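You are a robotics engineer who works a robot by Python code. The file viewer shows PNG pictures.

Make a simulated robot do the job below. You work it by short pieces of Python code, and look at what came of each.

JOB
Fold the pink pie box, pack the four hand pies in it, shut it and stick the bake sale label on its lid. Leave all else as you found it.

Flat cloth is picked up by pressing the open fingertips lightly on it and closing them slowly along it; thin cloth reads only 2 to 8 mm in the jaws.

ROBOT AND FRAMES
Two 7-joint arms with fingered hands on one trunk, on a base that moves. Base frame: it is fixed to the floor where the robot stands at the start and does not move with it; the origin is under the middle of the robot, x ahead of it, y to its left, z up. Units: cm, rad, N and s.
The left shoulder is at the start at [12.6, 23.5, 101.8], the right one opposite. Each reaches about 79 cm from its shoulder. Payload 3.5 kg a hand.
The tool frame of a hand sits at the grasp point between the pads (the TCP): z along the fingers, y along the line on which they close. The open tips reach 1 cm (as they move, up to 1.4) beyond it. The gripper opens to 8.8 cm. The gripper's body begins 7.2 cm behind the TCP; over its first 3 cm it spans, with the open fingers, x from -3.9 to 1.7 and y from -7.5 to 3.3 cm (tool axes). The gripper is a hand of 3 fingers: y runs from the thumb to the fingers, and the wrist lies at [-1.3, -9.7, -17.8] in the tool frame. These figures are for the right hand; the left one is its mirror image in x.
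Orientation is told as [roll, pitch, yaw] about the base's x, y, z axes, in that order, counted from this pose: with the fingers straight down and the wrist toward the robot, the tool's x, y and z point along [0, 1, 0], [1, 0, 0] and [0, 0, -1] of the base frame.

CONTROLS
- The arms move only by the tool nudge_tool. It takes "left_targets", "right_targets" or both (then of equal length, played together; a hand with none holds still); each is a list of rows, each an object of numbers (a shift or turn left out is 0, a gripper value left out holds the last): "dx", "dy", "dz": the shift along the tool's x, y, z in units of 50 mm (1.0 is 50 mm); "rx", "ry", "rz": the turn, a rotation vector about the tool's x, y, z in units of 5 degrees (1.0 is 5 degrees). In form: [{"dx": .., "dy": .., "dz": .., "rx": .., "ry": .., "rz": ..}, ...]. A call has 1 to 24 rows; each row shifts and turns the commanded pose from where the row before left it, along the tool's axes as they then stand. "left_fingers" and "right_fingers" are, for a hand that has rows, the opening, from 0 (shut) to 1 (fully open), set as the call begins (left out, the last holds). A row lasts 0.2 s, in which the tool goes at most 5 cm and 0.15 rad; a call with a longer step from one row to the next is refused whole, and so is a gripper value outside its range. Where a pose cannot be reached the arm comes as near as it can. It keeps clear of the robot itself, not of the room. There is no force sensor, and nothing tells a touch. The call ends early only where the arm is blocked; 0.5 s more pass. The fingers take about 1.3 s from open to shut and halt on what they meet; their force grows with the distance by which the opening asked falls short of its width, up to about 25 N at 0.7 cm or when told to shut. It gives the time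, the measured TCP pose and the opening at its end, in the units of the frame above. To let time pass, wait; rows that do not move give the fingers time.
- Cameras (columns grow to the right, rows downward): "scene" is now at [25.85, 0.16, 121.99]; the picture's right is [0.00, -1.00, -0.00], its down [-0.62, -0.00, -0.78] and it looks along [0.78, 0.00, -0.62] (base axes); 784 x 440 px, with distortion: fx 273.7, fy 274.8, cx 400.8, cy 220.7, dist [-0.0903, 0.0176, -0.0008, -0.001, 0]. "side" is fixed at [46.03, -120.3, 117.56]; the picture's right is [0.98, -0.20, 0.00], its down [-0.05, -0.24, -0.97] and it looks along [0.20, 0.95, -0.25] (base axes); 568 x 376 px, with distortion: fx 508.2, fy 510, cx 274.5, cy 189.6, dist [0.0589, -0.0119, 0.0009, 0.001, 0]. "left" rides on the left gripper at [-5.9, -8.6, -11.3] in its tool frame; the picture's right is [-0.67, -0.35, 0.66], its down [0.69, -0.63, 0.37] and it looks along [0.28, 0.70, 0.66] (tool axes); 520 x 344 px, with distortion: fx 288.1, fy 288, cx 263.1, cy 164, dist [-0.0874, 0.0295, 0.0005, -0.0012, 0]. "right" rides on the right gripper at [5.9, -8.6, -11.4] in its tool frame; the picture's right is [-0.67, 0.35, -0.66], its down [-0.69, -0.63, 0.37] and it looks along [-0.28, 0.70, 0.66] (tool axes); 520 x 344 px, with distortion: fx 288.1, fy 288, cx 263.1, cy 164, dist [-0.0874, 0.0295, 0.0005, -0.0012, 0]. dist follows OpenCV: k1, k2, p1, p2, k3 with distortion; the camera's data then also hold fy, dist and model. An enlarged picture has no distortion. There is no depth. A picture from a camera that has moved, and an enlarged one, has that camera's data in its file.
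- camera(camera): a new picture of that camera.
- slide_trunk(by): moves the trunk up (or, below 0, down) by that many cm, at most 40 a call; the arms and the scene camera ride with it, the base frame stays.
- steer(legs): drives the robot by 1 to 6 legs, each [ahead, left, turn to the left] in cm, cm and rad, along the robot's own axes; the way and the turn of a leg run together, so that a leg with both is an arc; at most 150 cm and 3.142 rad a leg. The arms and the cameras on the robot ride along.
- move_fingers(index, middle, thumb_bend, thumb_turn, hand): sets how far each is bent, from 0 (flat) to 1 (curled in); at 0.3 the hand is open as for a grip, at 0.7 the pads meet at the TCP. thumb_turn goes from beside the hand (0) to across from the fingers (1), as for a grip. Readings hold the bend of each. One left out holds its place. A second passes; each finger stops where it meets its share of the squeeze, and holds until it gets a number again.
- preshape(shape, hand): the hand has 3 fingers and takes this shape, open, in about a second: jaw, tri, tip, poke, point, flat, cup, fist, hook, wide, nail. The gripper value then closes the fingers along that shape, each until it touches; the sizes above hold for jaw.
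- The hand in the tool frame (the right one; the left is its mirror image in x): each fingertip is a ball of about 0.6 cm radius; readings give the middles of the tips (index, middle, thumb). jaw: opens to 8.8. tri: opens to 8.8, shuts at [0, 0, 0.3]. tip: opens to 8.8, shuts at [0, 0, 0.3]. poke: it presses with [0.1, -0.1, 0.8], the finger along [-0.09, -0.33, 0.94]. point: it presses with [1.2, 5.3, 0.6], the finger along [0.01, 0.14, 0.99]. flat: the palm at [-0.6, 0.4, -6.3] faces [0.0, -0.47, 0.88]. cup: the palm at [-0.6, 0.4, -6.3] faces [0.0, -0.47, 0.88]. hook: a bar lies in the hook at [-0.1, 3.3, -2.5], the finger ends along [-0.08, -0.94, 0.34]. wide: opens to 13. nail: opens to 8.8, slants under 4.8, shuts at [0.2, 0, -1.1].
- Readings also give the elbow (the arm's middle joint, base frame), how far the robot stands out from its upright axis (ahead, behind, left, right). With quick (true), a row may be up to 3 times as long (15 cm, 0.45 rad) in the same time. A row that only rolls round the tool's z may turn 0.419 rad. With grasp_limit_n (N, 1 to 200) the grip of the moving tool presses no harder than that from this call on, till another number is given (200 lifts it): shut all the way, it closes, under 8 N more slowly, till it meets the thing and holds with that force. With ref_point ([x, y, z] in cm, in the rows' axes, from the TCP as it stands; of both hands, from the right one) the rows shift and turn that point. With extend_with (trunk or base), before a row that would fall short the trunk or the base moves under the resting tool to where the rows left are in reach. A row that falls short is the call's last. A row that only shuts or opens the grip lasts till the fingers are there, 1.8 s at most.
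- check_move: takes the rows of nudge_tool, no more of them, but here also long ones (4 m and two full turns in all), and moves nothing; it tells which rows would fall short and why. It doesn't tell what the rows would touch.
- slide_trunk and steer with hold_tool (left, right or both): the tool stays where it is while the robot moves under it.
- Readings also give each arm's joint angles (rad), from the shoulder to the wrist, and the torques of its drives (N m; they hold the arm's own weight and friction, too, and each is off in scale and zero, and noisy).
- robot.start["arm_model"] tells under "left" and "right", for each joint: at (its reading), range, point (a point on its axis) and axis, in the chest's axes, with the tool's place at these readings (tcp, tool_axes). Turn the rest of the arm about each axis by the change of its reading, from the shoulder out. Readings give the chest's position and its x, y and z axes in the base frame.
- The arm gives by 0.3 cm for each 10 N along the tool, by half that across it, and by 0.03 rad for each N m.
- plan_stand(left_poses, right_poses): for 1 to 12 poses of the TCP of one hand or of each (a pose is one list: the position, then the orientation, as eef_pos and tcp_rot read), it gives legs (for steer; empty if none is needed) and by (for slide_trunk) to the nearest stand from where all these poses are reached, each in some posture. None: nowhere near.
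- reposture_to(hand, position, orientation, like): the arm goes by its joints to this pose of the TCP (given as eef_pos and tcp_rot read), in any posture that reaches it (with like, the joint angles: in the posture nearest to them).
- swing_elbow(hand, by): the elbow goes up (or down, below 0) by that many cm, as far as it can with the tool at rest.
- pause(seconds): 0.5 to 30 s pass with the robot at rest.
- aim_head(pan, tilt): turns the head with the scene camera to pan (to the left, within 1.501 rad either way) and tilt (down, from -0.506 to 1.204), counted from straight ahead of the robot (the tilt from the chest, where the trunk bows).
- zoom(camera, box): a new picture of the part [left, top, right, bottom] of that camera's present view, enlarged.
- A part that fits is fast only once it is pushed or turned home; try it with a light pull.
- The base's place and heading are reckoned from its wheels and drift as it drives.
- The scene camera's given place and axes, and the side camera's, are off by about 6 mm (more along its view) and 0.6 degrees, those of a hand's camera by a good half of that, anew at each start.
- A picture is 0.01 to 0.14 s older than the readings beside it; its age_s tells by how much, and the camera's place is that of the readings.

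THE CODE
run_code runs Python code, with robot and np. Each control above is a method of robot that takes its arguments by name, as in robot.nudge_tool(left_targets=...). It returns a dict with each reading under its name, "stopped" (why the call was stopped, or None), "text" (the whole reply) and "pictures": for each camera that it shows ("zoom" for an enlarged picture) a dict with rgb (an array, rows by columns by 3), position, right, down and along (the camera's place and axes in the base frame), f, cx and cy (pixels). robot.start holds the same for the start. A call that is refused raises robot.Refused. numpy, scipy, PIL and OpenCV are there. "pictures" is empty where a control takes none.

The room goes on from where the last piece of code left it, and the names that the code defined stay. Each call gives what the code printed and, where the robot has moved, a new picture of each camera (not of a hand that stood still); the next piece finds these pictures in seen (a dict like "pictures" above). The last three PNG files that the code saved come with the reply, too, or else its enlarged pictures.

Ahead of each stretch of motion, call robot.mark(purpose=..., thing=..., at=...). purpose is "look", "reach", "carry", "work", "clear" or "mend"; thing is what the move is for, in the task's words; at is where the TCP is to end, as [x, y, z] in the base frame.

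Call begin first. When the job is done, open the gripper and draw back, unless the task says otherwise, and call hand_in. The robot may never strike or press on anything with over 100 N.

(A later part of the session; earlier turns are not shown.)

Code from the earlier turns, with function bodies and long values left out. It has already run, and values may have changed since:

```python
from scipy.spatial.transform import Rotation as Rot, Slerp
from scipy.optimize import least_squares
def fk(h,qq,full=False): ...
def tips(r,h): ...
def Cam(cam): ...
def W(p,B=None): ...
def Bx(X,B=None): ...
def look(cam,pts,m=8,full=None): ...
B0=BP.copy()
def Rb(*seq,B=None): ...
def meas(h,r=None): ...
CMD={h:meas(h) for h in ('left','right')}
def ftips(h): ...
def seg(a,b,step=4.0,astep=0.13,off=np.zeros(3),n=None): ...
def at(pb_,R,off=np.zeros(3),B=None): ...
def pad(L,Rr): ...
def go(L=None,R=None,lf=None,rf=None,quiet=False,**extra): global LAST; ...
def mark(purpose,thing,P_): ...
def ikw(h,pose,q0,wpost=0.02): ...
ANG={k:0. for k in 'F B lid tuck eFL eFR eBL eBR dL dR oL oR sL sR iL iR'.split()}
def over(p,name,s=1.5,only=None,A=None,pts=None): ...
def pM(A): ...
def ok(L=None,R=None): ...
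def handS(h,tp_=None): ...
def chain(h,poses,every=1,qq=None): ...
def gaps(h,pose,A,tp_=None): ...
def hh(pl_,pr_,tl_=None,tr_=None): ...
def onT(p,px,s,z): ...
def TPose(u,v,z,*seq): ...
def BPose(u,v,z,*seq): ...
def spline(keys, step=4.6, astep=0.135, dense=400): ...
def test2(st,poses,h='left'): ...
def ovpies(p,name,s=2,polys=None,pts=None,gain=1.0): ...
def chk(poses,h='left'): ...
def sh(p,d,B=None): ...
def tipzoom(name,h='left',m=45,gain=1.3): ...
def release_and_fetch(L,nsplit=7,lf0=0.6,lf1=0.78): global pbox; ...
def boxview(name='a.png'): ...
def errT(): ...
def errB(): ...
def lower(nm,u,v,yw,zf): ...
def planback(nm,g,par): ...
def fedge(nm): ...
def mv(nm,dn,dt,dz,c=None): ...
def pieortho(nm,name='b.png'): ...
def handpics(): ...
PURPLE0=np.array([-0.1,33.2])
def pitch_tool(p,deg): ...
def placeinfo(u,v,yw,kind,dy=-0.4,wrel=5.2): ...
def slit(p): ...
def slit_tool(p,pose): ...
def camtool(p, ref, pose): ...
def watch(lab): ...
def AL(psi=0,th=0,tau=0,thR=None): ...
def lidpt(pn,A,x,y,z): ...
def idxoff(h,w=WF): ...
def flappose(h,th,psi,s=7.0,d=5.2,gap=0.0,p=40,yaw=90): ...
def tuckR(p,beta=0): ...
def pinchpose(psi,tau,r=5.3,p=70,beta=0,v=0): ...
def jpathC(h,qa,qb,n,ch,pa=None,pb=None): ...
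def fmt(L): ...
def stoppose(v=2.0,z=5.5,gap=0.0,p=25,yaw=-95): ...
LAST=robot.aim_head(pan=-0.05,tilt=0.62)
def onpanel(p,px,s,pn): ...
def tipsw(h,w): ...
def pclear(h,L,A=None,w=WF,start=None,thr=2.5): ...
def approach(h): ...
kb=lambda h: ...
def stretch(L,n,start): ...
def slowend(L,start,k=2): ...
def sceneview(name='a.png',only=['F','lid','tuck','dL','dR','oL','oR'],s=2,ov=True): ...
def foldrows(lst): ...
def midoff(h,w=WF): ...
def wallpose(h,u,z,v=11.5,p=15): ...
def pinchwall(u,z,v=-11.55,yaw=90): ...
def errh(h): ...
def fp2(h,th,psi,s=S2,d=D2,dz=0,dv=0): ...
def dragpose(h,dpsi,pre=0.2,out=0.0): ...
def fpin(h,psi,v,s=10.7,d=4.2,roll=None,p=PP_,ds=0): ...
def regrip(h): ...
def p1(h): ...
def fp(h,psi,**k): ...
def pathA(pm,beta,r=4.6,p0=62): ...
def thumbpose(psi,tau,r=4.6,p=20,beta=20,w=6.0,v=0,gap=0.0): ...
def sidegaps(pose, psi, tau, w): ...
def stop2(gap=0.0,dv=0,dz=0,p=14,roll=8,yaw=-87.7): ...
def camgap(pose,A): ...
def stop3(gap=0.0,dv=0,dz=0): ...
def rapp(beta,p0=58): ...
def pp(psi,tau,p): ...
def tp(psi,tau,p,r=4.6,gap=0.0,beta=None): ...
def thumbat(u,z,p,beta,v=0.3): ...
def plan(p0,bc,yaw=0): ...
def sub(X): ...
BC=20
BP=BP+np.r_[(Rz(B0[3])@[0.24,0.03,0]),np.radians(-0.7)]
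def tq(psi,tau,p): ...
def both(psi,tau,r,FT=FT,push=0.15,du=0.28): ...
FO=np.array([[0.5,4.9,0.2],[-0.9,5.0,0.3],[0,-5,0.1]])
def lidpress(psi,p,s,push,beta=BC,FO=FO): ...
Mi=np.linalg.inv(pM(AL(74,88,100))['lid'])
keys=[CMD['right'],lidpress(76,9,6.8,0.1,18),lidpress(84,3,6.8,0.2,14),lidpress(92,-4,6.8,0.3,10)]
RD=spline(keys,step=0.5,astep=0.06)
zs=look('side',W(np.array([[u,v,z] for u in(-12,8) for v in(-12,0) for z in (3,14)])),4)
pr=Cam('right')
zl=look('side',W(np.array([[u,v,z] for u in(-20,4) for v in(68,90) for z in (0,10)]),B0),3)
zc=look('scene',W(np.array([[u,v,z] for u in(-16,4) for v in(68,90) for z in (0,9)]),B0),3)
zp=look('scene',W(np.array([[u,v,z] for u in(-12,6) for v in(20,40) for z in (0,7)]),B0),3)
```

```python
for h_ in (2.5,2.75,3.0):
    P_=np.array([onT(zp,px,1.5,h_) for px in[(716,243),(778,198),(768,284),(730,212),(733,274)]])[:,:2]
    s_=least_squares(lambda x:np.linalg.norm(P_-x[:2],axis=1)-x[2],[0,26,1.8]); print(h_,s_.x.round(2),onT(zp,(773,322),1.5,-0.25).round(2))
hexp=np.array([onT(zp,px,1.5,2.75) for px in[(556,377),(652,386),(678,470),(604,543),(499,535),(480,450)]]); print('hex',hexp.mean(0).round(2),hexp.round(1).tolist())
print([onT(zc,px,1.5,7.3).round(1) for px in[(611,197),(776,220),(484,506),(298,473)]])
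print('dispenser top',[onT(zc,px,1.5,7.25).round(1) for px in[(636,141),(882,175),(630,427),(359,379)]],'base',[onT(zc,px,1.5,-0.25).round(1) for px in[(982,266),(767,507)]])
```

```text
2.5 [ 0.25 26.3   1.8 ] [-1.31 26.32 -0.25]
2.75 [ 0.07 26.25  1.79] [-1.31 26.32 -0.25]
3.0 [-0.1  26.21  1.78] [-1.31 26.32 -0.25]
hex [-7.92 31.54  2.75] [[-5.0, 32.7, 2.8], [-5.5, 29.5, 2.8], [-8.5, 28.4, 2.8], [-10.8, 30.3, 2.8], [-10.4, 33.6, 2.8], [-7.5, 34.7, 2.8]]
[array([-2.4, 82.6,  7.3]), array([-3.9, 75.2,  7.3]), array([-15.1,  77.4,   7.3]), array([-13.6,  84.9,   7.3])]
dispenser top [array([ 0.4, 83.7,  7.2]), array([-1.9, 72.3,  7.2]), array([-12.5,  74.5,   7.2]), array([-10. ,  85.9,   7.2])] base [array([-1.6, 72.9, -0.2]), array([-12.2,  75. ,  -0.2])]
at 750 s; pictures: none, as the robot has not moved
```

```python
CU=np.array([0.3,26.3]); YW=-32
def cpose(u,v,z,yaw=YW,roll=6): return at([u,v,z],Rb('x',-roll,'z',yaw,B=B0),[0.1,0,0.3],B=B0)
L=spline([CMD['left'],stop3(1.2,1.0,4.5),TPose(4,22.5,12,'y',-8,'z',-62),cpose(CU[0]+0.3,CU[1]+0.5,8.5,YW-5),cpose(CU[0],CU[1]+0.1,4.5)],step=3.5)
L+=seg(L[-1],cpose(CU[0],CU[1],1.15),n=2)
R=[sh(CMD['right'],[0,0,0.6],BP),sh(CMD['right'],[0,0,2.0],BP)]
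R+=spline([R[-1],BPose(-4,-6,14,'y',-8,'z',20),BPose(-3,-15,16,'y',-30,'z',60)],step=3.0,astep=0.14)
A=AL(91,90,90); print(len(L),len(R),pclear('left',L[:4],A,8.8),pclear('left',L,A,5.4),pclear('right',R,A,8))
print(Bx(L[-1][0]+L[-1][1]@[1.3,-9.7,-17.8],B0).round(1),Bx(L[-1][0]+tipsw('left',5.4)@L[-1][1].T,B0).round(1))
ok(L,R); chain('left',L,3); chain('right',R,3)
Lp,Rp,n=pad(L,R); print([hh(a,b,tipsw('left',7),tipsw('right',7))[0] for a,b in zip(Lp,Rp)])
```

```text
12 11 [(0, 0.3, 'index/lid'), (1, 1.2, 'thumb/lid'), (2, 2.0, 'thumb/lid')] [(0, 0.3, 'index/lid'), (1, 1.3, 'thumb/lid'), (8, 1.3, 'index/oL'), (9, 0.8, 'index/oL'), (10, 0.8, 'index/oL'), (11, 0.6, 'index/oL')] [(0, 0.1, 'middle/lid'), (1, 0.9, 'middle/lid'), (2, 2.4, 'middle/lid')]
[-6.3 34.1 19. ] [[ 2.8 24.1  1.2]
 [ 3.5 25.2  1.1]
 [-2.6 28.   1.2]]
check n=12: every row is in reach
0 [ 1.17  0.31 -0.67  0.72  2.21 -1.45 -0.84] 0.0 0.0
3 [ 1.08  0.58 -0.75  1.24  1.88 -1.18 -0.35] 0.0 0.0
6 [ 1.    0.76 -0.81  1.56  1.52 -1.13  0.27] 0.0 0.0
9 [ 0.88  0.74 -0.85  1.62  1.2  -1.14  0.72] 0.0 0.0
11 [ 0.84  0.69 -0.86  1.55  1.14 -1.06  0.66] 0.0 0.0
0 [ 0.57  0.23 -0.59  2.04  0.89 -2.12  1.63] 0.0 0.0
3 [ 0.58  0.39 -0.53  2.21  0.98 -2.09  1.4 ] 0.0 0.0
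6 [ 0.43  0.64 -0.34  2.3   1.07 -1.55  0.79] 0.0 0.0
9 [ 0.28  0.73 -0.08  2.13  1.6  -1.21 -0.05] 0.0 0.0
10 [ 0.27  0.71 -0.02  2.03  1.84 -1.25 -0.31] 0.0 0.0
[7.02, 8.08, 9.74, 11.84, 14.08, 16.27, 18.39, 20.69, 22.58, 22.54, 23.8, 23.94]
at 750 s; pictures: scene, side
```

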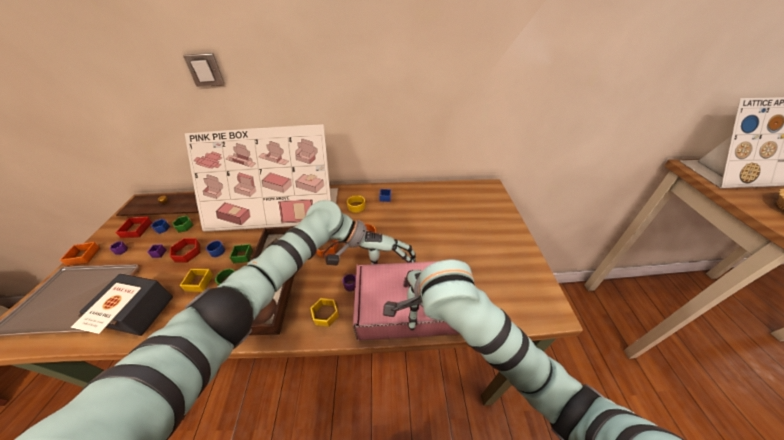

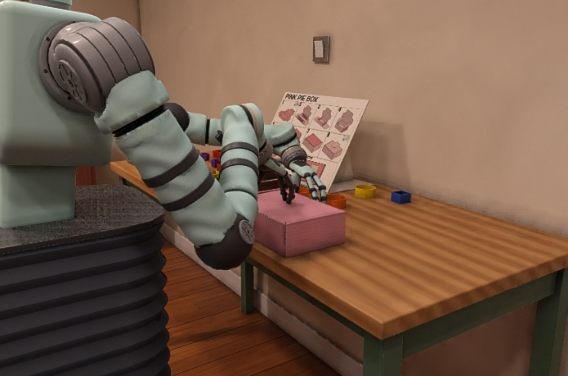

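```python
YW=-10
L=spline([CMD['left'],stop3(1.4,1.0,4.5),TPose(4,22.5,12,'y',-8,'z',-55),cpose(CU[0]+0.3,CU[1]+0.6,9,YW-10),cpose(CU[0],CU[1]+0.15,4.5,YW)],step=3.5,astep=0.14)
L+=seg(L[-1],cpose(CU[0],CU[1],1.15,YW),n=2)
print(len(L),pclear('left',L,A,5.4),gaps('left',L[-1],A,tipsw('left',3.5)))
if ok(L,R):
    mark('mend','purple cutter',L[-1][0]); go(L,R,lf=0.62,rf=0.6)
zs=look('side',W(np.array([[u,v,z] for u in(-12,12) for v in(-12,12) for z in (0,14)])),4); over(zs,'b.png',2,only=[])
ZS=sceneview('a.png',ov=False)
tipzoom('c.png','left',60)
```

```text
14 [(0, 0.4, 'index/lid'), (1, 1.4, 'thumb/lid'), (10, 2.2, 'index/oL'), (11, 2.0, 'index/oL'), (12, 1.9, 'index/oL'), (13, 1.4, 'palm/oL')] {'index/oL': 1.35, 'palm/oL': 1.37, 'thumb/table': 0.78, 'middle/table': 0.8, 'index/table': 0.94}
check n=14: every row is in reach
t 753.3
left tcp [ 6.81 14.27  1.55] err [0.18 0.07 0.09] [-0.2 -0.1 -0.1] w 5.4 bend [0.45, 0.45, 0.46, 0.99]
   tips [[9.92, 13.2, 1.31], [10.23, 14.54, 1.18], [3.46, 14.79, 1.34]] tq [11.27, 4.07, 5.19, 2.19, -0.25, 0.19, 0.13] q [0.87, 0.7, -0.96, 1.66, 0.88, -1.24, 1.34] elb [-20.  42.  22.]
right tcp [ -3.05 -14.93  16.12] err [-0.05  0.07  0.12] [0.2 0.  0.1] w 5.33 bend [0.46, 0.46, 0.46, 0.99]
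   tips [[-1.98, -12.11, 17.37], [-0.7, -12.79, 17.47], [-4.41, -17.22, 14.26]] tq [4.63, 6.18, 4.16, 3.1, 0.21, 0.51, 0.03] q [0.27, 0.86, -0.1, 2.05, 1.87, -1.08, -0.35] elb [-36. -42.  19.]
at 753 s; pictures: scene, right, left, side, b.png, a.png, c.png
```

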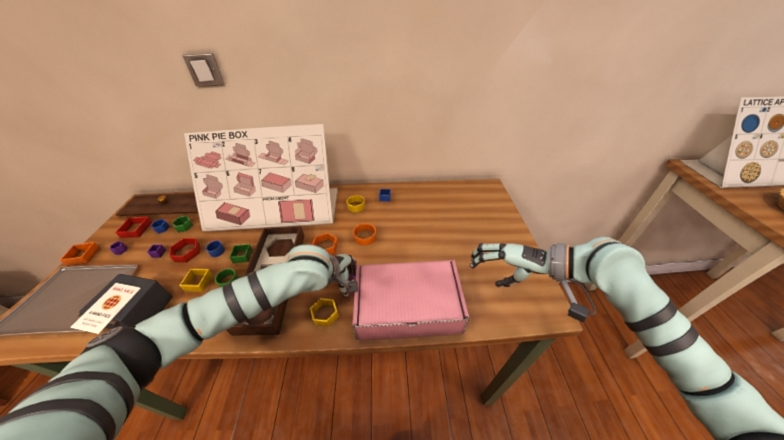

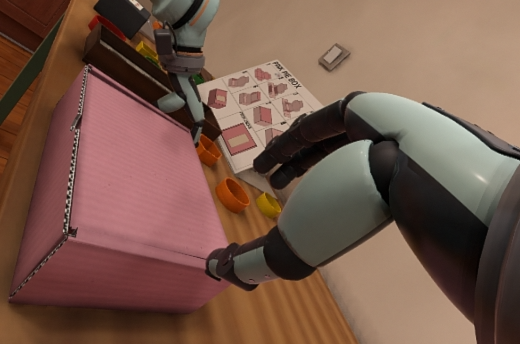

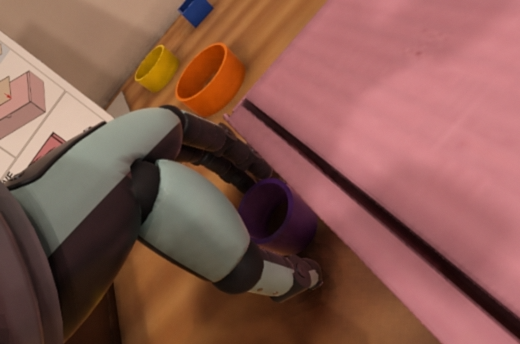

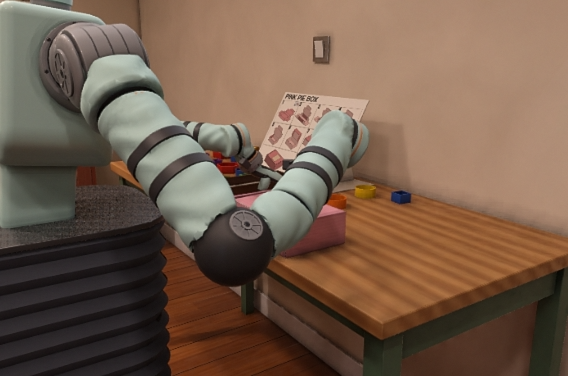

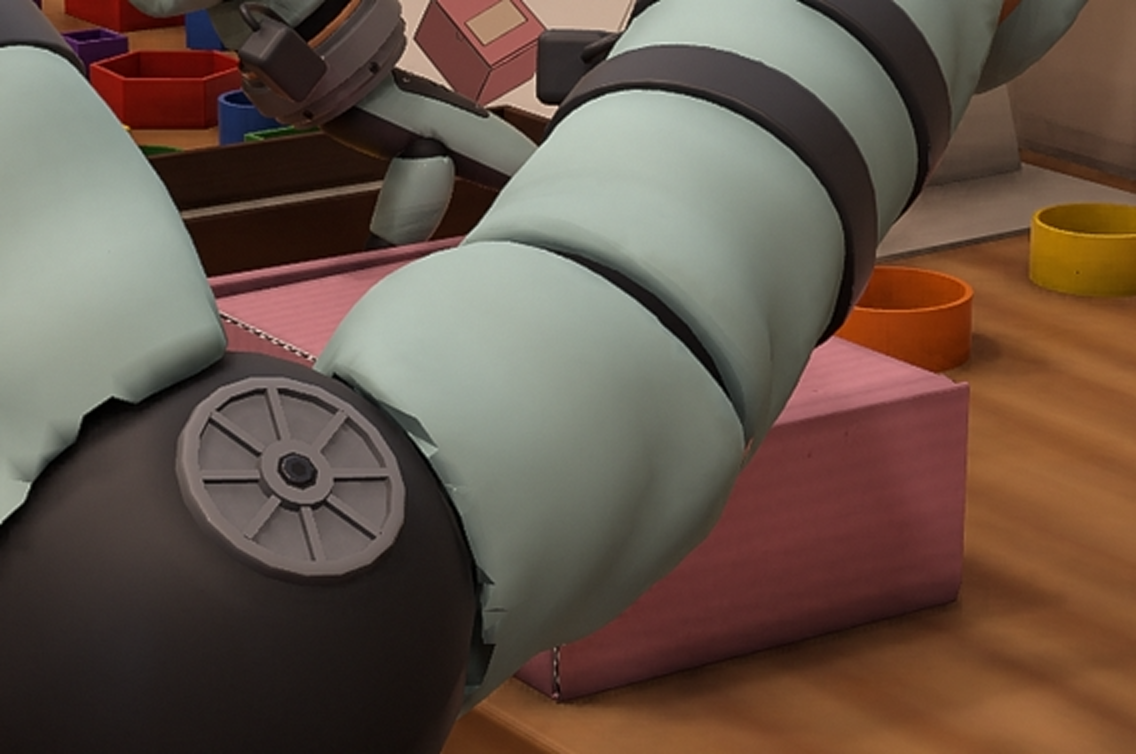

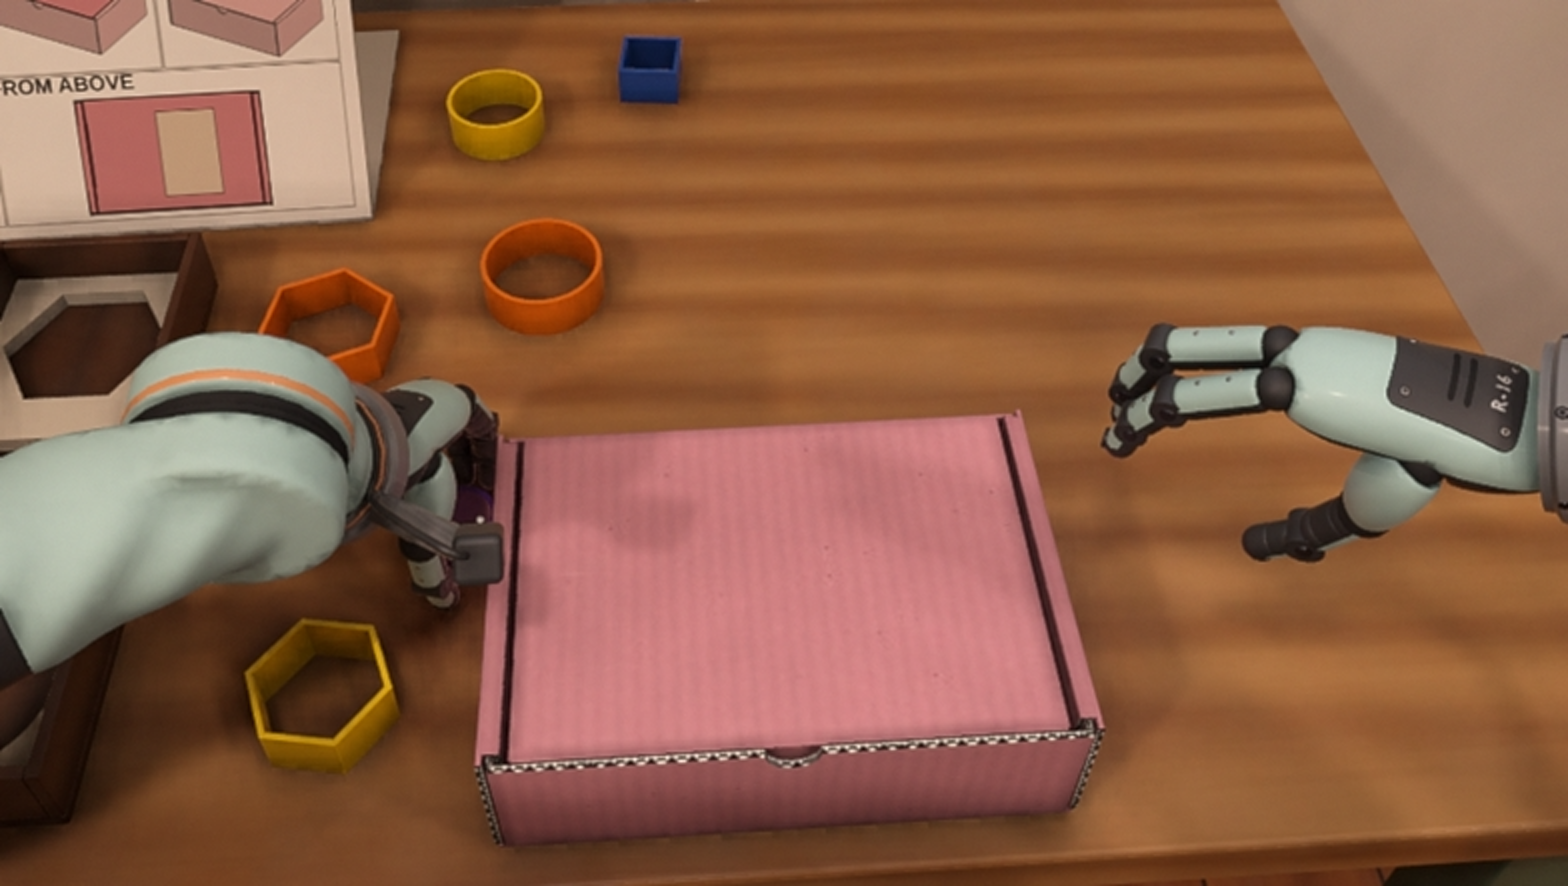

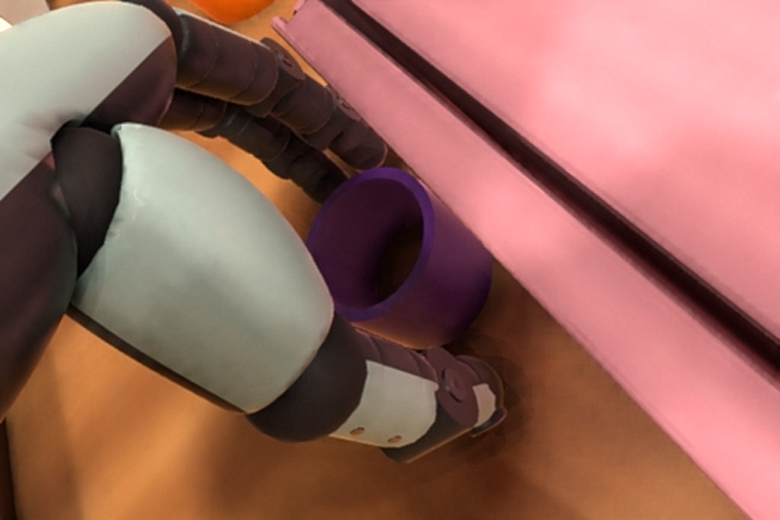

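```python
zt=look('left',tips(LAST,'left'),60)
P_=np.array([onT(zt,px,1.5,2.45) for px in[(381,168),(436,235),(365,320),(309,245),(414,288),(340,187)]])[:,:2]
s_=least_squares(lambda x:np.linalg.norm(P_-x[:2],axis=1)-x[2],[0,26,1.8]); print(s_.x.round(2),Bx(meas('left')[0],B0).round(2))
if np.linalg.norm(s_.x[:2]-Bx(meas('left')[0],B0)[:2])<0.7:
    mark('mend','purple cutter',CMD['left'][0]); go([CMD['left']],None,lf=0.0,grasp_limit_n=6)
    print(ftips('left'))
    if 3.0<LAST['left_width']<3.9:
        H=np.array([0.0,33.3]); E=cpose(H[0]-0.15,H[1],1.08,YW)
        L=spline([CMD['left'],cpose(CU[0],CU[1]+0.8,2.2,YW),cpose(0.1,30,2.7,YW),cpose(H[0]-0.15,H[1]-0.4,2.1,YW),E],step=1.6)
        if ok(L):
            mark('mend','purple cutter',E[0]); go(L)
tipzoom('c.png','left',60); ZS=sceneview('a.png',ov=False)
```

```text
[ 0.08 26.33  1.72] [ 0.47 26.3   1.55]
t 754.8
left tcp [ 6.81 14.24  1.52] err [0.18 0.04 0.06] [-0.1 -0.1 -0.2] w 2.89 bend [0.58, 0.57, 0.56, 1.0]
   tips [[8.63, 13.42, 1.29], [8.96, 14.78, 1.17], [4.52, 14.61, 1.24]] tq [11.71, 4.14, 5.34, 2.36, -0.2, 0.12, 0.1] q [0.87, 0.7, -0.96, 1.66, 0.87, -1.24, 1.34] elb [-20.  42.  21.]
right tcp [ -3.06 -14.93  16.11] err [-0.06  0.07  0.11] [0.2 0.  0.1] w 5.33 bend [0.46, 0.46, 0.46, 0.99]
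   tips [[-1.99, -12.11, 17.36], [-0.7, -12.78, 17.46], [-4.42, -17.22, 14.25]] tq [4.85, 6.33, 4.01, 2.9, 0.28, 0.5, -0.02] q [0.27, 0.86, -0.1, 2.05, 1.87, -1.08, -0.35] elb [-36. -42.  19.]
[[-0.46  1.93  0.28]
 [ 0.94  2.02  0.26]
 [ 0.   -2.32  0.28]]
at 755 s; pictures: scene, left, side, c.png, a.png
```

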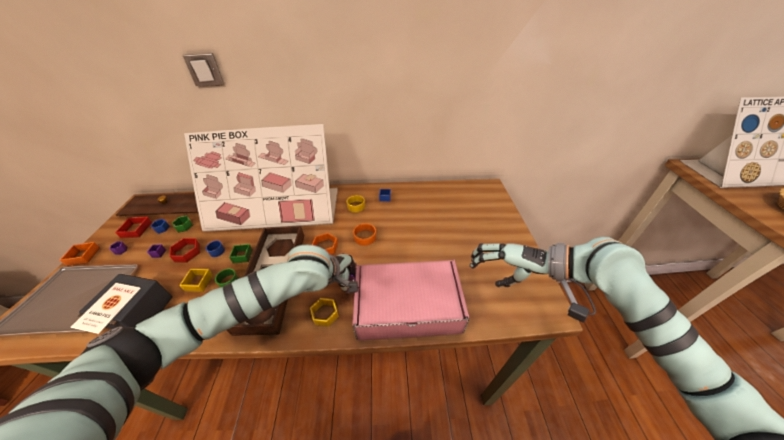

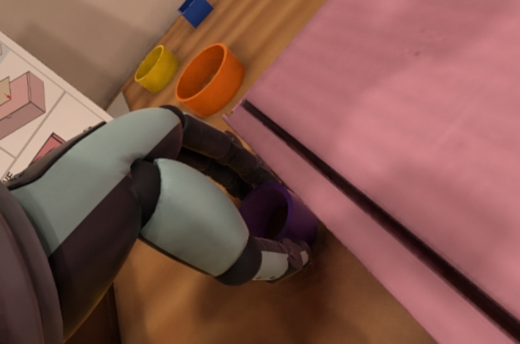

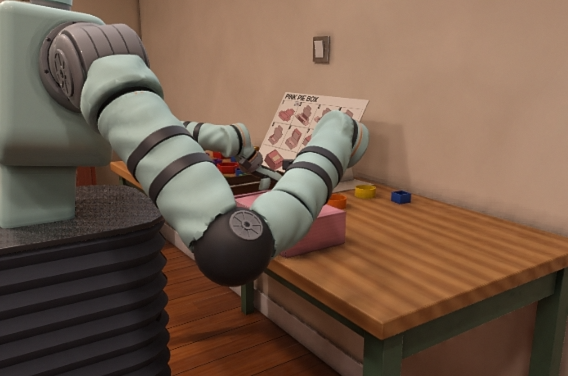

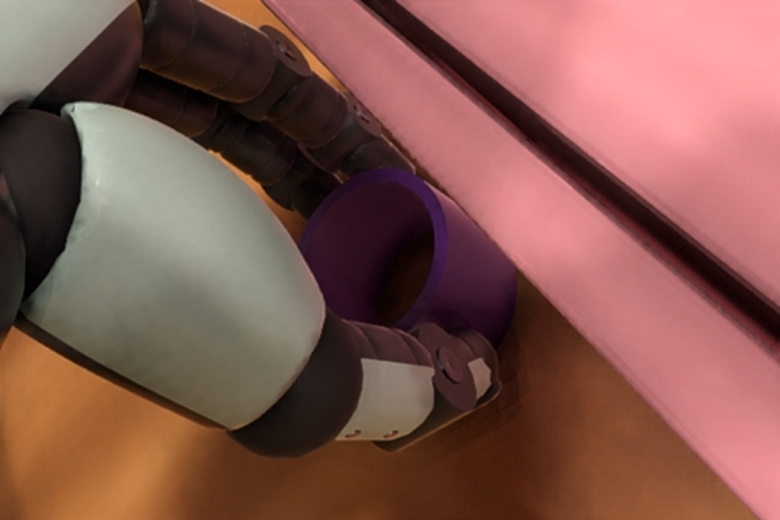

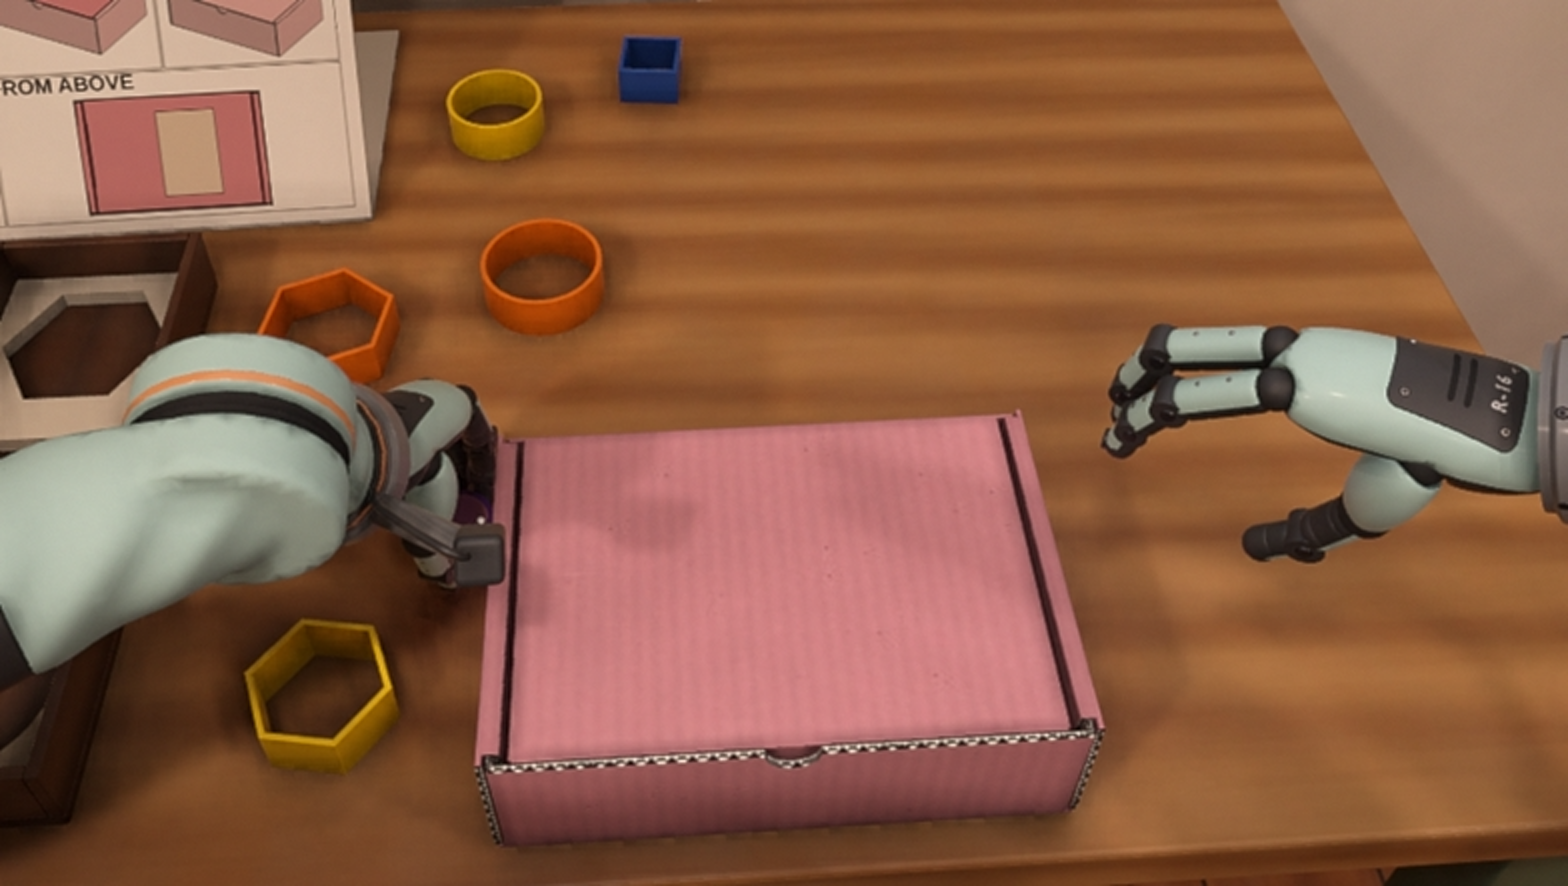

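```python
H=np.array([0.0,33.3]); E=cpose(H[0]+0.05,H[1],1.10,YW)
L=spline([CMD['left'],cpose(CU[0],CU[1]+0.8,2.1,YW),cpose(0.2,30,2.6,YW),cpose(H[0]+0.05,H[1]-0.4,2.0,YW),E],step=1.6)
if ok(L):
    mark('mend','purple cutter',E[0]); go(L)
tipzoom('c.png','left',60)
zl=look('side',W(np.array([[u,v,z] for u in(-20,4) for v in(68,90) for z in (0,10)]),B0),3); over(zl,'a.png',2,only=[])
```

```text
check n=6: every row is in reach
t 756.5
left tcp [ 6.42 21.27  1.49] err [0.06 0.08 0.08] [-0.3 -0.  -0.2] w 2.81 bend [0.58, 0.58, 0.56, 1.0]
   tips [[8.24, 20.45, 1.26], [8.47, 21.81, 1.16], [4.13, 21.65, 1.21]] tq [10.58, 5.26, 4.57, 1.64, -0.03, 0.02, 0.1] q [0.79, 0.87, -0.91, 1.71, 0.93, -1.11, 1.21] elb [-22.  47.  23.]
right tcp [ -3.08 -14.91  16.14] err [-0.08  0.09  0.14] [0.2 0.  0.1] w 5.33 bend [0.46, 0.46, 0.46, 0.99]
   tips [[-2.01, -12.09, 17.39], [-0.73, -12.76, 17.49], [-4.45, -17.2, 14.28]] tq [4.62, 6.42, 3.93, 2.75, 0.24, 0.48, -0.04] q [0.27, 0.86, -0.1, 2.05, 1.87, -1.08, -0.35] elb [-36. -42.  19.]
at 756 s; pictures: scene, left, side, c.png, a.png
```

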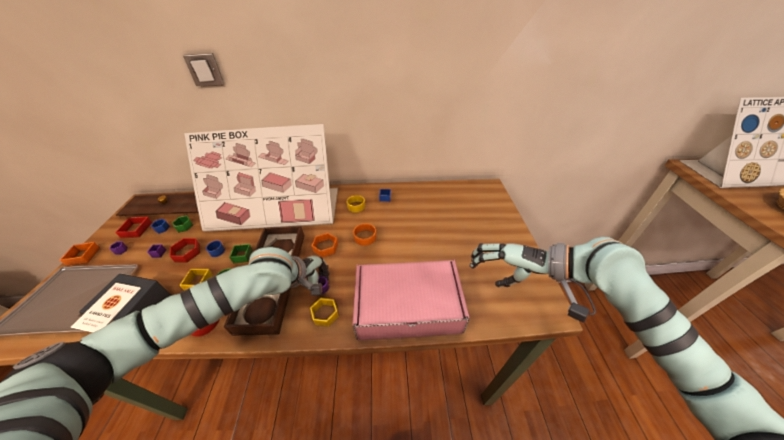

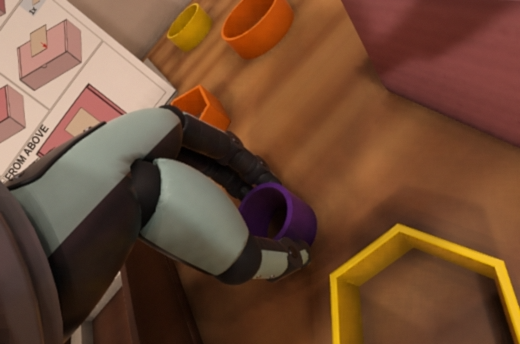

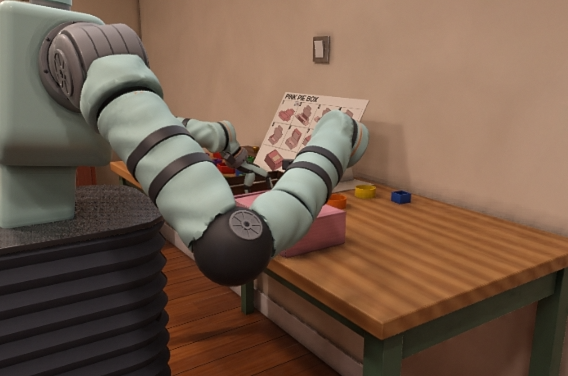

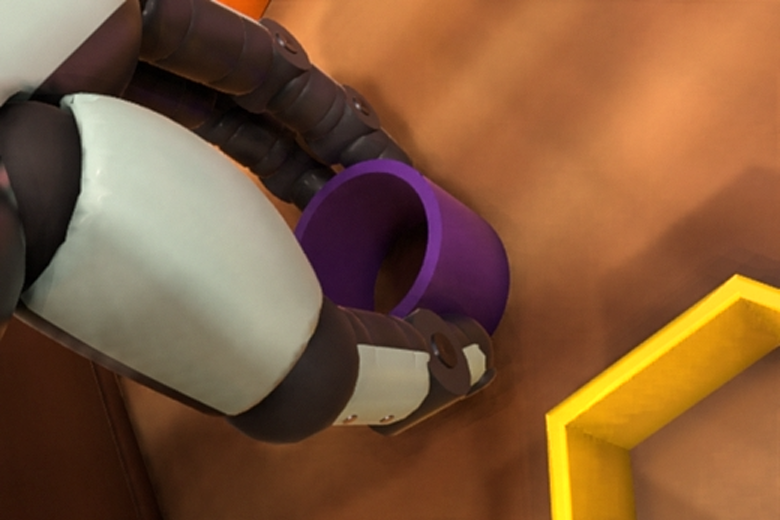

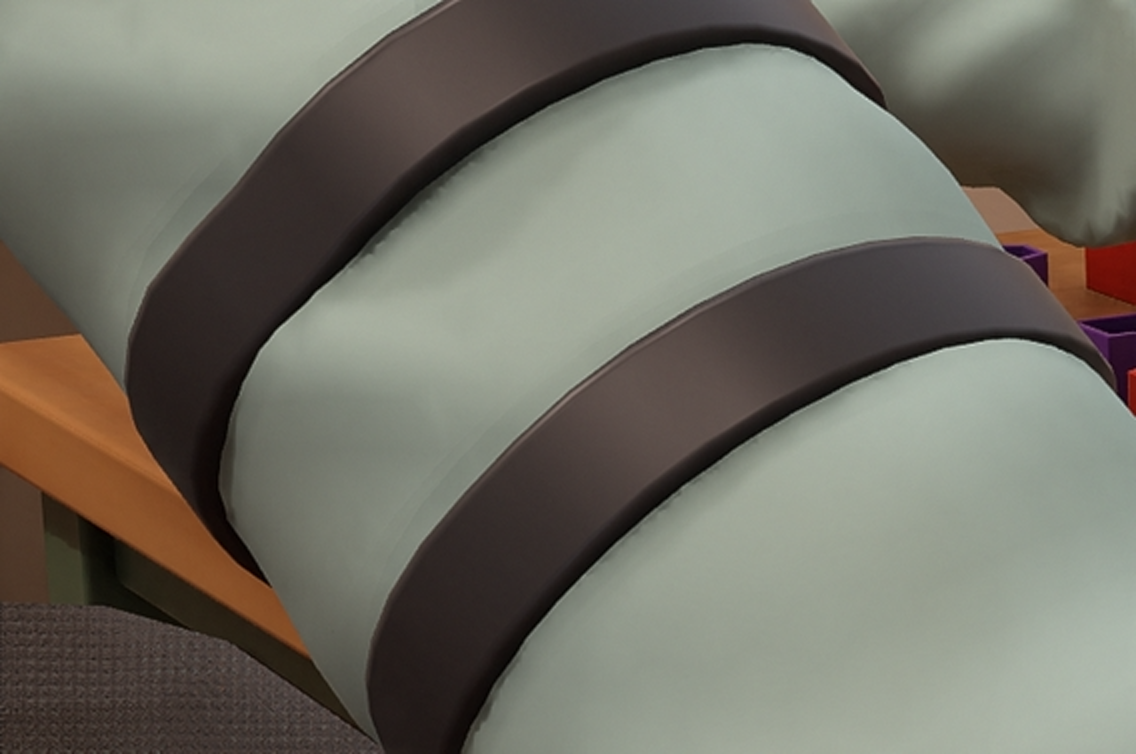

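```python
LN=np.array([-14.2,81.4,7.1]); LY=-11.4
def Rl(p,beta,yaw,B=B0): return Rb('y',-p,'z',yaw,B=B)@Rot.from_euler('y',beta,degrees=True).as_matrix()
def lpick(d,dz=0,p=85,beta=0):
    a=np.radians(LY); return at(LN+[d*np.cos(a),d*np.sin(a),dz],Rl(p,beta,LY),[0,0,0.3],B=B0)
def lplace(u,z,p,beta,v=0): return at([u,v,z],Rl(p,beta,0,BP),[0,0,0.3])
def labelpath(beta):
    up=sh(CMD['left'],[0,0,7],B0)
    a=spline([CMD['left'],up,TPose(-10,55,16,'y',-40,'z',beta/2),lpick(-6,3,80,beta),lpick(-3,0,85,beta),lpick(1.1,0,85,beta)])
    b=spline([a[-1],lpick(2.5,4,70,beta),lpick(4,9,65,beta),at([-12,45,18],Rl(68,beta,-5),B=B0),lplace(-4.4,13,68,beta),lplace(-4.4,9.2,62,beta)])
    return a,b
print(LAST['chest position'],Bx(np.array(LAST['chest position']),B0))
for beta in (0,15,30,40):
    a,b=labelpath(beta); print(beta,len(a),len(b),chk(sub(a),'left'),'|',chk(sub(a+b),'left'))
```

```text
[25.51, -26.91, 116.24] [-53.147  16.322  38.05 ]
0 17 20 row 16: the arm is stretched; 3.7 cm and 0.087 | row 11: the arm is stretched; 7.0 cm and 0.087
15 17 20 ok | ok
30 17 20 ok | row 23: the arm would meet the robot's body; 1.1 cm and 0.0
40 18 20 ok | row 23: the arm would meet the robot's body; 4.1 cm and 0.017
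at 756 s; pictures: scene, side
```

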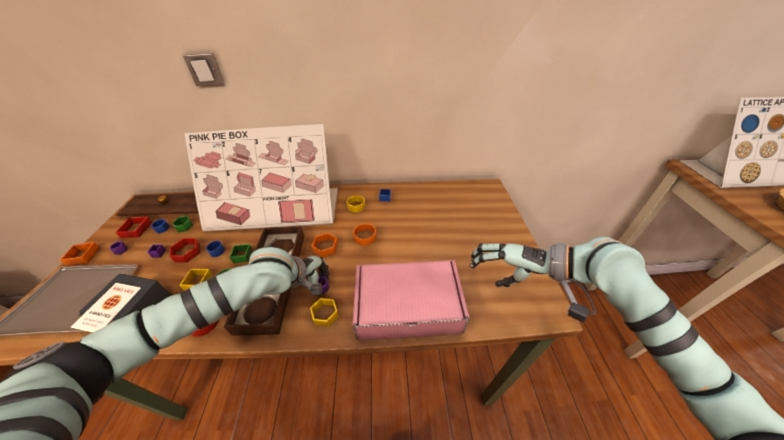

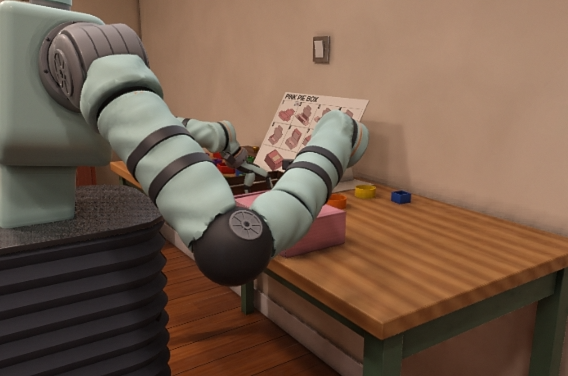

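```python
def full(beta):
    a,b=labelpath(beta)
    return sub(a+[lpick(2.2,0,85,beta)]+b+[lplace(-5,9,60,beta),lplace(-8.5,9.5,58,beta)])
for beta in (12,15,18,22): print('here',beta,chk(full(beta),'left'))
for st in [(-58,25,0,0),(-57,28,0,0),(-58,30,0,0)]:
    for beta in (0,10):
        print(st,beta,test2(st,full(beta)[3:],'left'))
for beta in (15,20):
    a,b=labelpath(beta); qq=np.array(LAST['left_joint angles']); cp=np.array(LAST['chest position']); cR=np.array(LAST['chest axes']).T
    for i,x in enumerate(a+b):
        qq,e1,_=ikw('left',x,qq)
        if i%4==0 or i in(len(a)-1,len(a+b)-1):
            P_,RR,pts,ax=fk('left',qq,True); print(beta,i,qq.round(2),round(e1,2),'elb',Bx(cp+cR@pts[3],B0).round(0),'wr',Bx(cp+cR@pts[5],B0).round(0))
```

```text
here 12 row 11: the arm is stretched; 2.0 cm and 0.0
here 15 row 22: the arm would meet the robot's body; 0.4 cm and 0.0
here 18 row 22: the arm would meet the robot's body; 1.0 cm and 0.0
here 22 row 22: the arm would meet the robot's body; 2.6 cm and 0.017
(-58, 25, 0, 0) 0 row 19: the arm would meet the robot's body; short by 3.2 cm and 0.017
(-58, 25, 0, 0) 10 row 19: the arm would meet the robot's body; short by 6.5 cm and 0.017
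(-57, 28, 0, 0) 0 row 19: the arm would meet the robot's body; short by 7.0 cm and 0.035
(-57, 28, 0, 0) 10 row 18: the arm would meet the robot's body; short by 1.8 cm and 0.0
(-58, 30, 0, 0) 0 row 19: the arm would meet the robot's body; short by 8.5 cm and 0.035
(-58, 30, 0, 0) 10 row 18: the arm would meet the robot's body; short by 3.3 cm and 0.0
15 0 [ 0.85  0.92 -0.89  1.78  1.04 -1.21  1.24] 0.0 elb [-28.  59.  25.] wr [-9. 38. 23.]
15 4 [ 0.5   1.27 -0.64  2.26  0.57 -1.23  1.63] 0.0 elb [-38.  67.  29.] wr [-20.  45.  27.]
15 8 [-0.48  1.58 -0.12  2.23 -0.55 -0.99  2.5 ] 0.0 elb [-51.  70.  38.] wr [-31.  58.  21.]
15 12 [-0.66  1.04  0.22  1.82 -1.57 -0.7   2.97] 1.76 elb [-63.  66.  28.] wr [-38.  70.  14.]
15 16 [-0.28  0.94 -0.02  1.47 -1.57 -0.93  2.97] 4.17 elb [-56.  64.  21.] wr [-31.  71.   7.]
15 20 [-0.39  1.18  0.13  1.64 -1.57 -0.62  2.97] 1.43 elb [-55.  68.  28.] wr [-29.  73.  17.]
15 24 [-0.41  1.03  0.    2.08 -1.32 -0.74  2.49] 0.0 elb [-58.  66.  24.] wr [-31.  59.  16.]
15 28 [-0.17  0.69 -0.44  2.34 -1.09 -0.99  1.79] 0.0 elb [-54.  58.  14.] wr [-32.  41.  16.]
15 32 [ 0.06  0.2  -0.83  2.1  -1.27 -1.2   1.56] 0.0 elb [-49.  44.   8.] wr [-32.  22.  14.]
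15 36 [ 0.15 -0.17 -0.92  1.54 -1.4  -1.39  1.78] 0.0 elb [-47.  33.   8.] wr [-31.   9.   9.]
20 0 [ 0.85  0.92 -0.89  1.78  1.04 -1.21  1.24] 0.0 elb [-28.  59.  25.] wr [-9. 38. 23.]
20 4 [ 0.52  1.25 -0.66  2.26  0.58 -1.29  1.66] 0.0 elb [-37.  67.  29.] wr [-20.  44.  27.]
20 8 [-0.39  1.64 -0.24  2.26 -0.45 -1.13  2.53] 0.0 elb [-50.  70.  39.] wr [-31.  57.  21.]
20 12 [-0.65  1.02  0.21  1.81 -1.57 -0.73  2.97] 1.3 elb [-63.  65.  27.] wr [-38.  70.  14.]
20 16 [-0.26  0.91 -0.02  1.44 -1.57 -0.97  2.97] 3.68 elb [-55.  64.  20.] wr [-31.  71.   6.]
20 20 [-0.38  1.18  0.1   1.62 -1.57 -0.67  2.97] 0.89 elb [-55.  68.  27.] wr [-29.  73.  16.]
20 24 [-0.38  0.98 -0.01  2.11 -1.22 -0.78  2.32] 0.0 elb [-58.  65.  23.] wr [-31.  58.  16.]
20 28 [-0.15  0.62 -0.46  2.33 -1.1  -1.05  1.71] 0.0 elb [-54.  57.  13.] wr [-32.  39.  15.]
20 32 [ 0.07  0.14 -0.84  2.06 -1.31 -1.27  1.55] 0.0 elb [-49.  42.   7.] wr [-31.  21.  14.]
20 36 [ 0.16 -0.23 -0.9   1.47 -1.42 -1.46  1.79] 0.0 elb [-47.  31.   9.] wr [-31.   7.   9.]
at 756 s; pictures: scene, side
```

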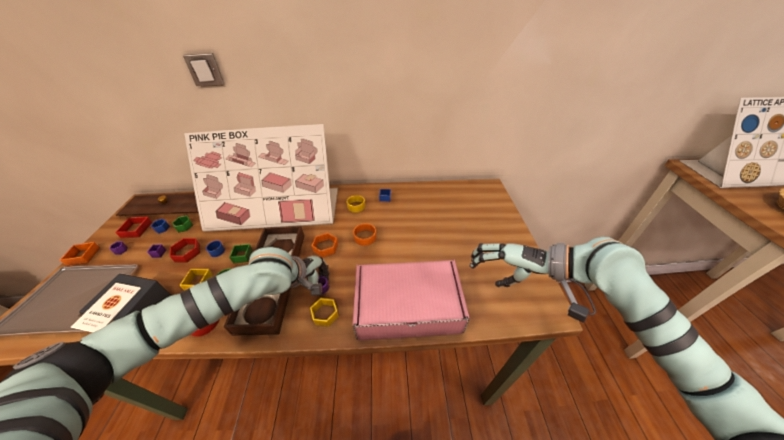

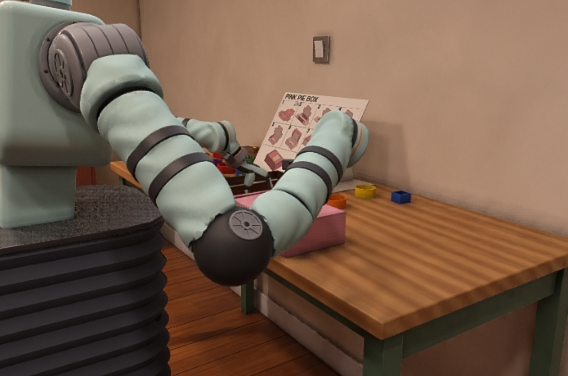

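```python
BL=15; PL=74
def labelpath(beta,pl=PL):
    c=CMD['left']
    a=[c,sh(c,[0,0,0.8],B0)]+spline([sh(c,[0,0,0.8],B0),sh(c,[0,0,5],B0),TPose(-4,44,12,'y',-15,'z',-8),at([-14,66,13],Rl(50,beta,-8),B=B0),lpick(-5,1.5,pl-4,beta),lpick(-3,0.3,pl,beta)])
    b=spline([a[-1],lpick(1.0,0,pl,beta)])+spline([lpick(1.0,0,pl,beta),lpick(2.2,3.5,62,beta),lpick(3.8,8,56,beta),at([-12,45,18],Rl(62,beta,-5),B=B0),lplace(-4.4,13,65,beta),lplace(-4.7,8.9,58,beta),lplace(-6.8,9.3,55,beta),lplace(-8,14,45,beta,6)])
    return a,b
for beta in (10,13,16,19):
    a,b=labelpath(beta); print(beta,len(a),chk(sub(a),'left'),'|',chk(sub(a[::2]+[lpick(2.3,0,PL,beta)]),'left'),'|',chk(sub(a[3::3]+[a[-1]]+b[::2]+[b[-1]]),'left'))
a,b=labelpath(BL)
for x in a[::2]+[a[-1]]:
    S,rad,nm=handS('left',tipsw('left',4.6)); X=Bx(x[0]+S@x[1].T,B0); on=X[:,0]>-17.5-rad; k=np.argmin(np.where(on,X[:,2]-rad,99)); print(Bx(x[0],B0).round(1),nm[k],(X[k]-[0,0,rad[k]]).round(1))
```

```text
10 16 ok | ok | ok
13 16 ok | ok | ok
16 16 ok | ok | ok
19 16 ok | ok | row 17: the arm would meet the robot's body; 1.0 cm and 0.017
[ 0.  33.2  1.4] thumb [-2.8 33.7  0.4]
[ 0.  33.3  6.7] thumb [-2.8 33.7  5.7]
[-2.5 40.1 11.2] thumb [-5.3 40.5  9.7]
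[-5.9 48.4 12.4] thumb [-8.5 48.7 10.3]
[-9.8 56.5 12.8] thumb [-12.   56.8  10.2]
[-13.5  64.7  13. ] thumb [-15.2  65.    9.9]
[-16.7  73.1  12.2] thumb [-18.   73.4   8.9]
[-19.3  81.3   9.7] index [-17.9  80.6  11.6]
[-17.4  82.    7.5] thumb [-17.9  82.2   3.9]
at 756 s; pictures: scene, side
```

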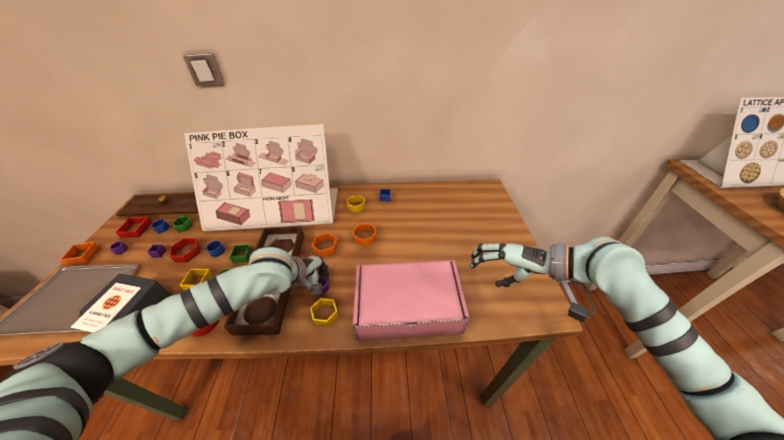

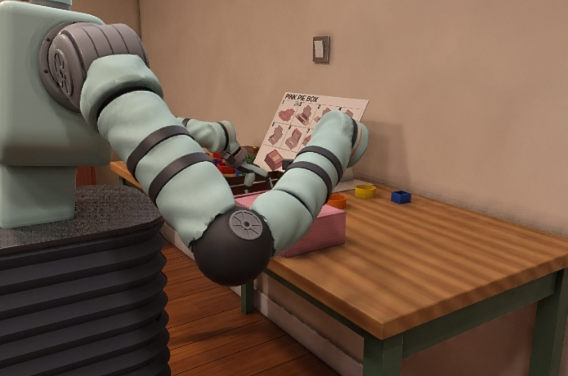

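```python
BL=13
a,b=labelpath(BL)
mark('clear','purple cutter',a[3][0]); g1=go(a[:1],None,lf=0.55,quiet=True); print(LAST['left_width'])
if g1 and LAST['left_width']>4.2 and ok(a[1:]):
    mark('reach','bake sale label',a[-1][0]); go(a[1:])
def labpoly(LN=LN,LY=LY,l=11.4,w=7.6):
    a_=np.radians(LY); e=np.array([np.cos(a_),np.sin(a_),0]); n=np.array([-e[1],e[0],0])
    return W(np.array([LN+n*w/2,LN-n*w/2,LN-n*w/2+e*l,LN+n*w/2+e*l]),B0)
pl=Cam('left'); ovpies(pl,'c.png',2,polys=[labpoly()])
zc=look('scene',W(np.array([[u,v,z] for u in(-22,4) for v in(68,90) for z in (0,11)]),B0),3); ovpies(zc,'b.png',1.5,polys=[labpoly()],pts=tips(LAST,'left'))
zp=look('scene',W(np.array([[u,v,z] for u in(-12,6) for v in(20,40) for z in (0,7)]),B0),3); over(zp,'a.png',1.5,only=[])
```

```text
4.67
check n=15: every row is in reach
t 761.9
left tcp [-11.16  69.87   7.49] err [ 0.06 -0.04  0.01] [ 0.2 -0.1 -0. ] w 4.73 bend [0.48, 0.48, 0.48, 1.0]
   tips [[-9.93, 69.22, 10.24], [-10.12, 70.56, 10.31], [-11.72, 70.07, 4.42]] tq [0.59, 11.62, 2.42, 4.13, 0.52, 0.28, 0.14] q [0.02, 0.62, 0.83, 0.81, -0.94, 1.47, 0.57] elb [-43.  47.  14.]
right tcp [ -3.12 -14.92  16.16] err [-0.12  0.08  0.16] [0.2 0.  0.1] w 5.33 bend [0.46, 0.46, 0.46, 0.99]
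   tips [[-2.05, -12.11, 17.41], [-0.77, -12.78, 17.51], [-4.48, -17.21, 14.3]] tq [4.33, 6.92, 4.18, 3.22, 0.22, 0.5, 0.04] q [0.27, 0.85, -0.1, 2.04, 1.87, -1.08, -0.35] elb [-36. -42.  18.]
at 762 s; pictures: scene, left, side, c.png, b.png, a.png
```

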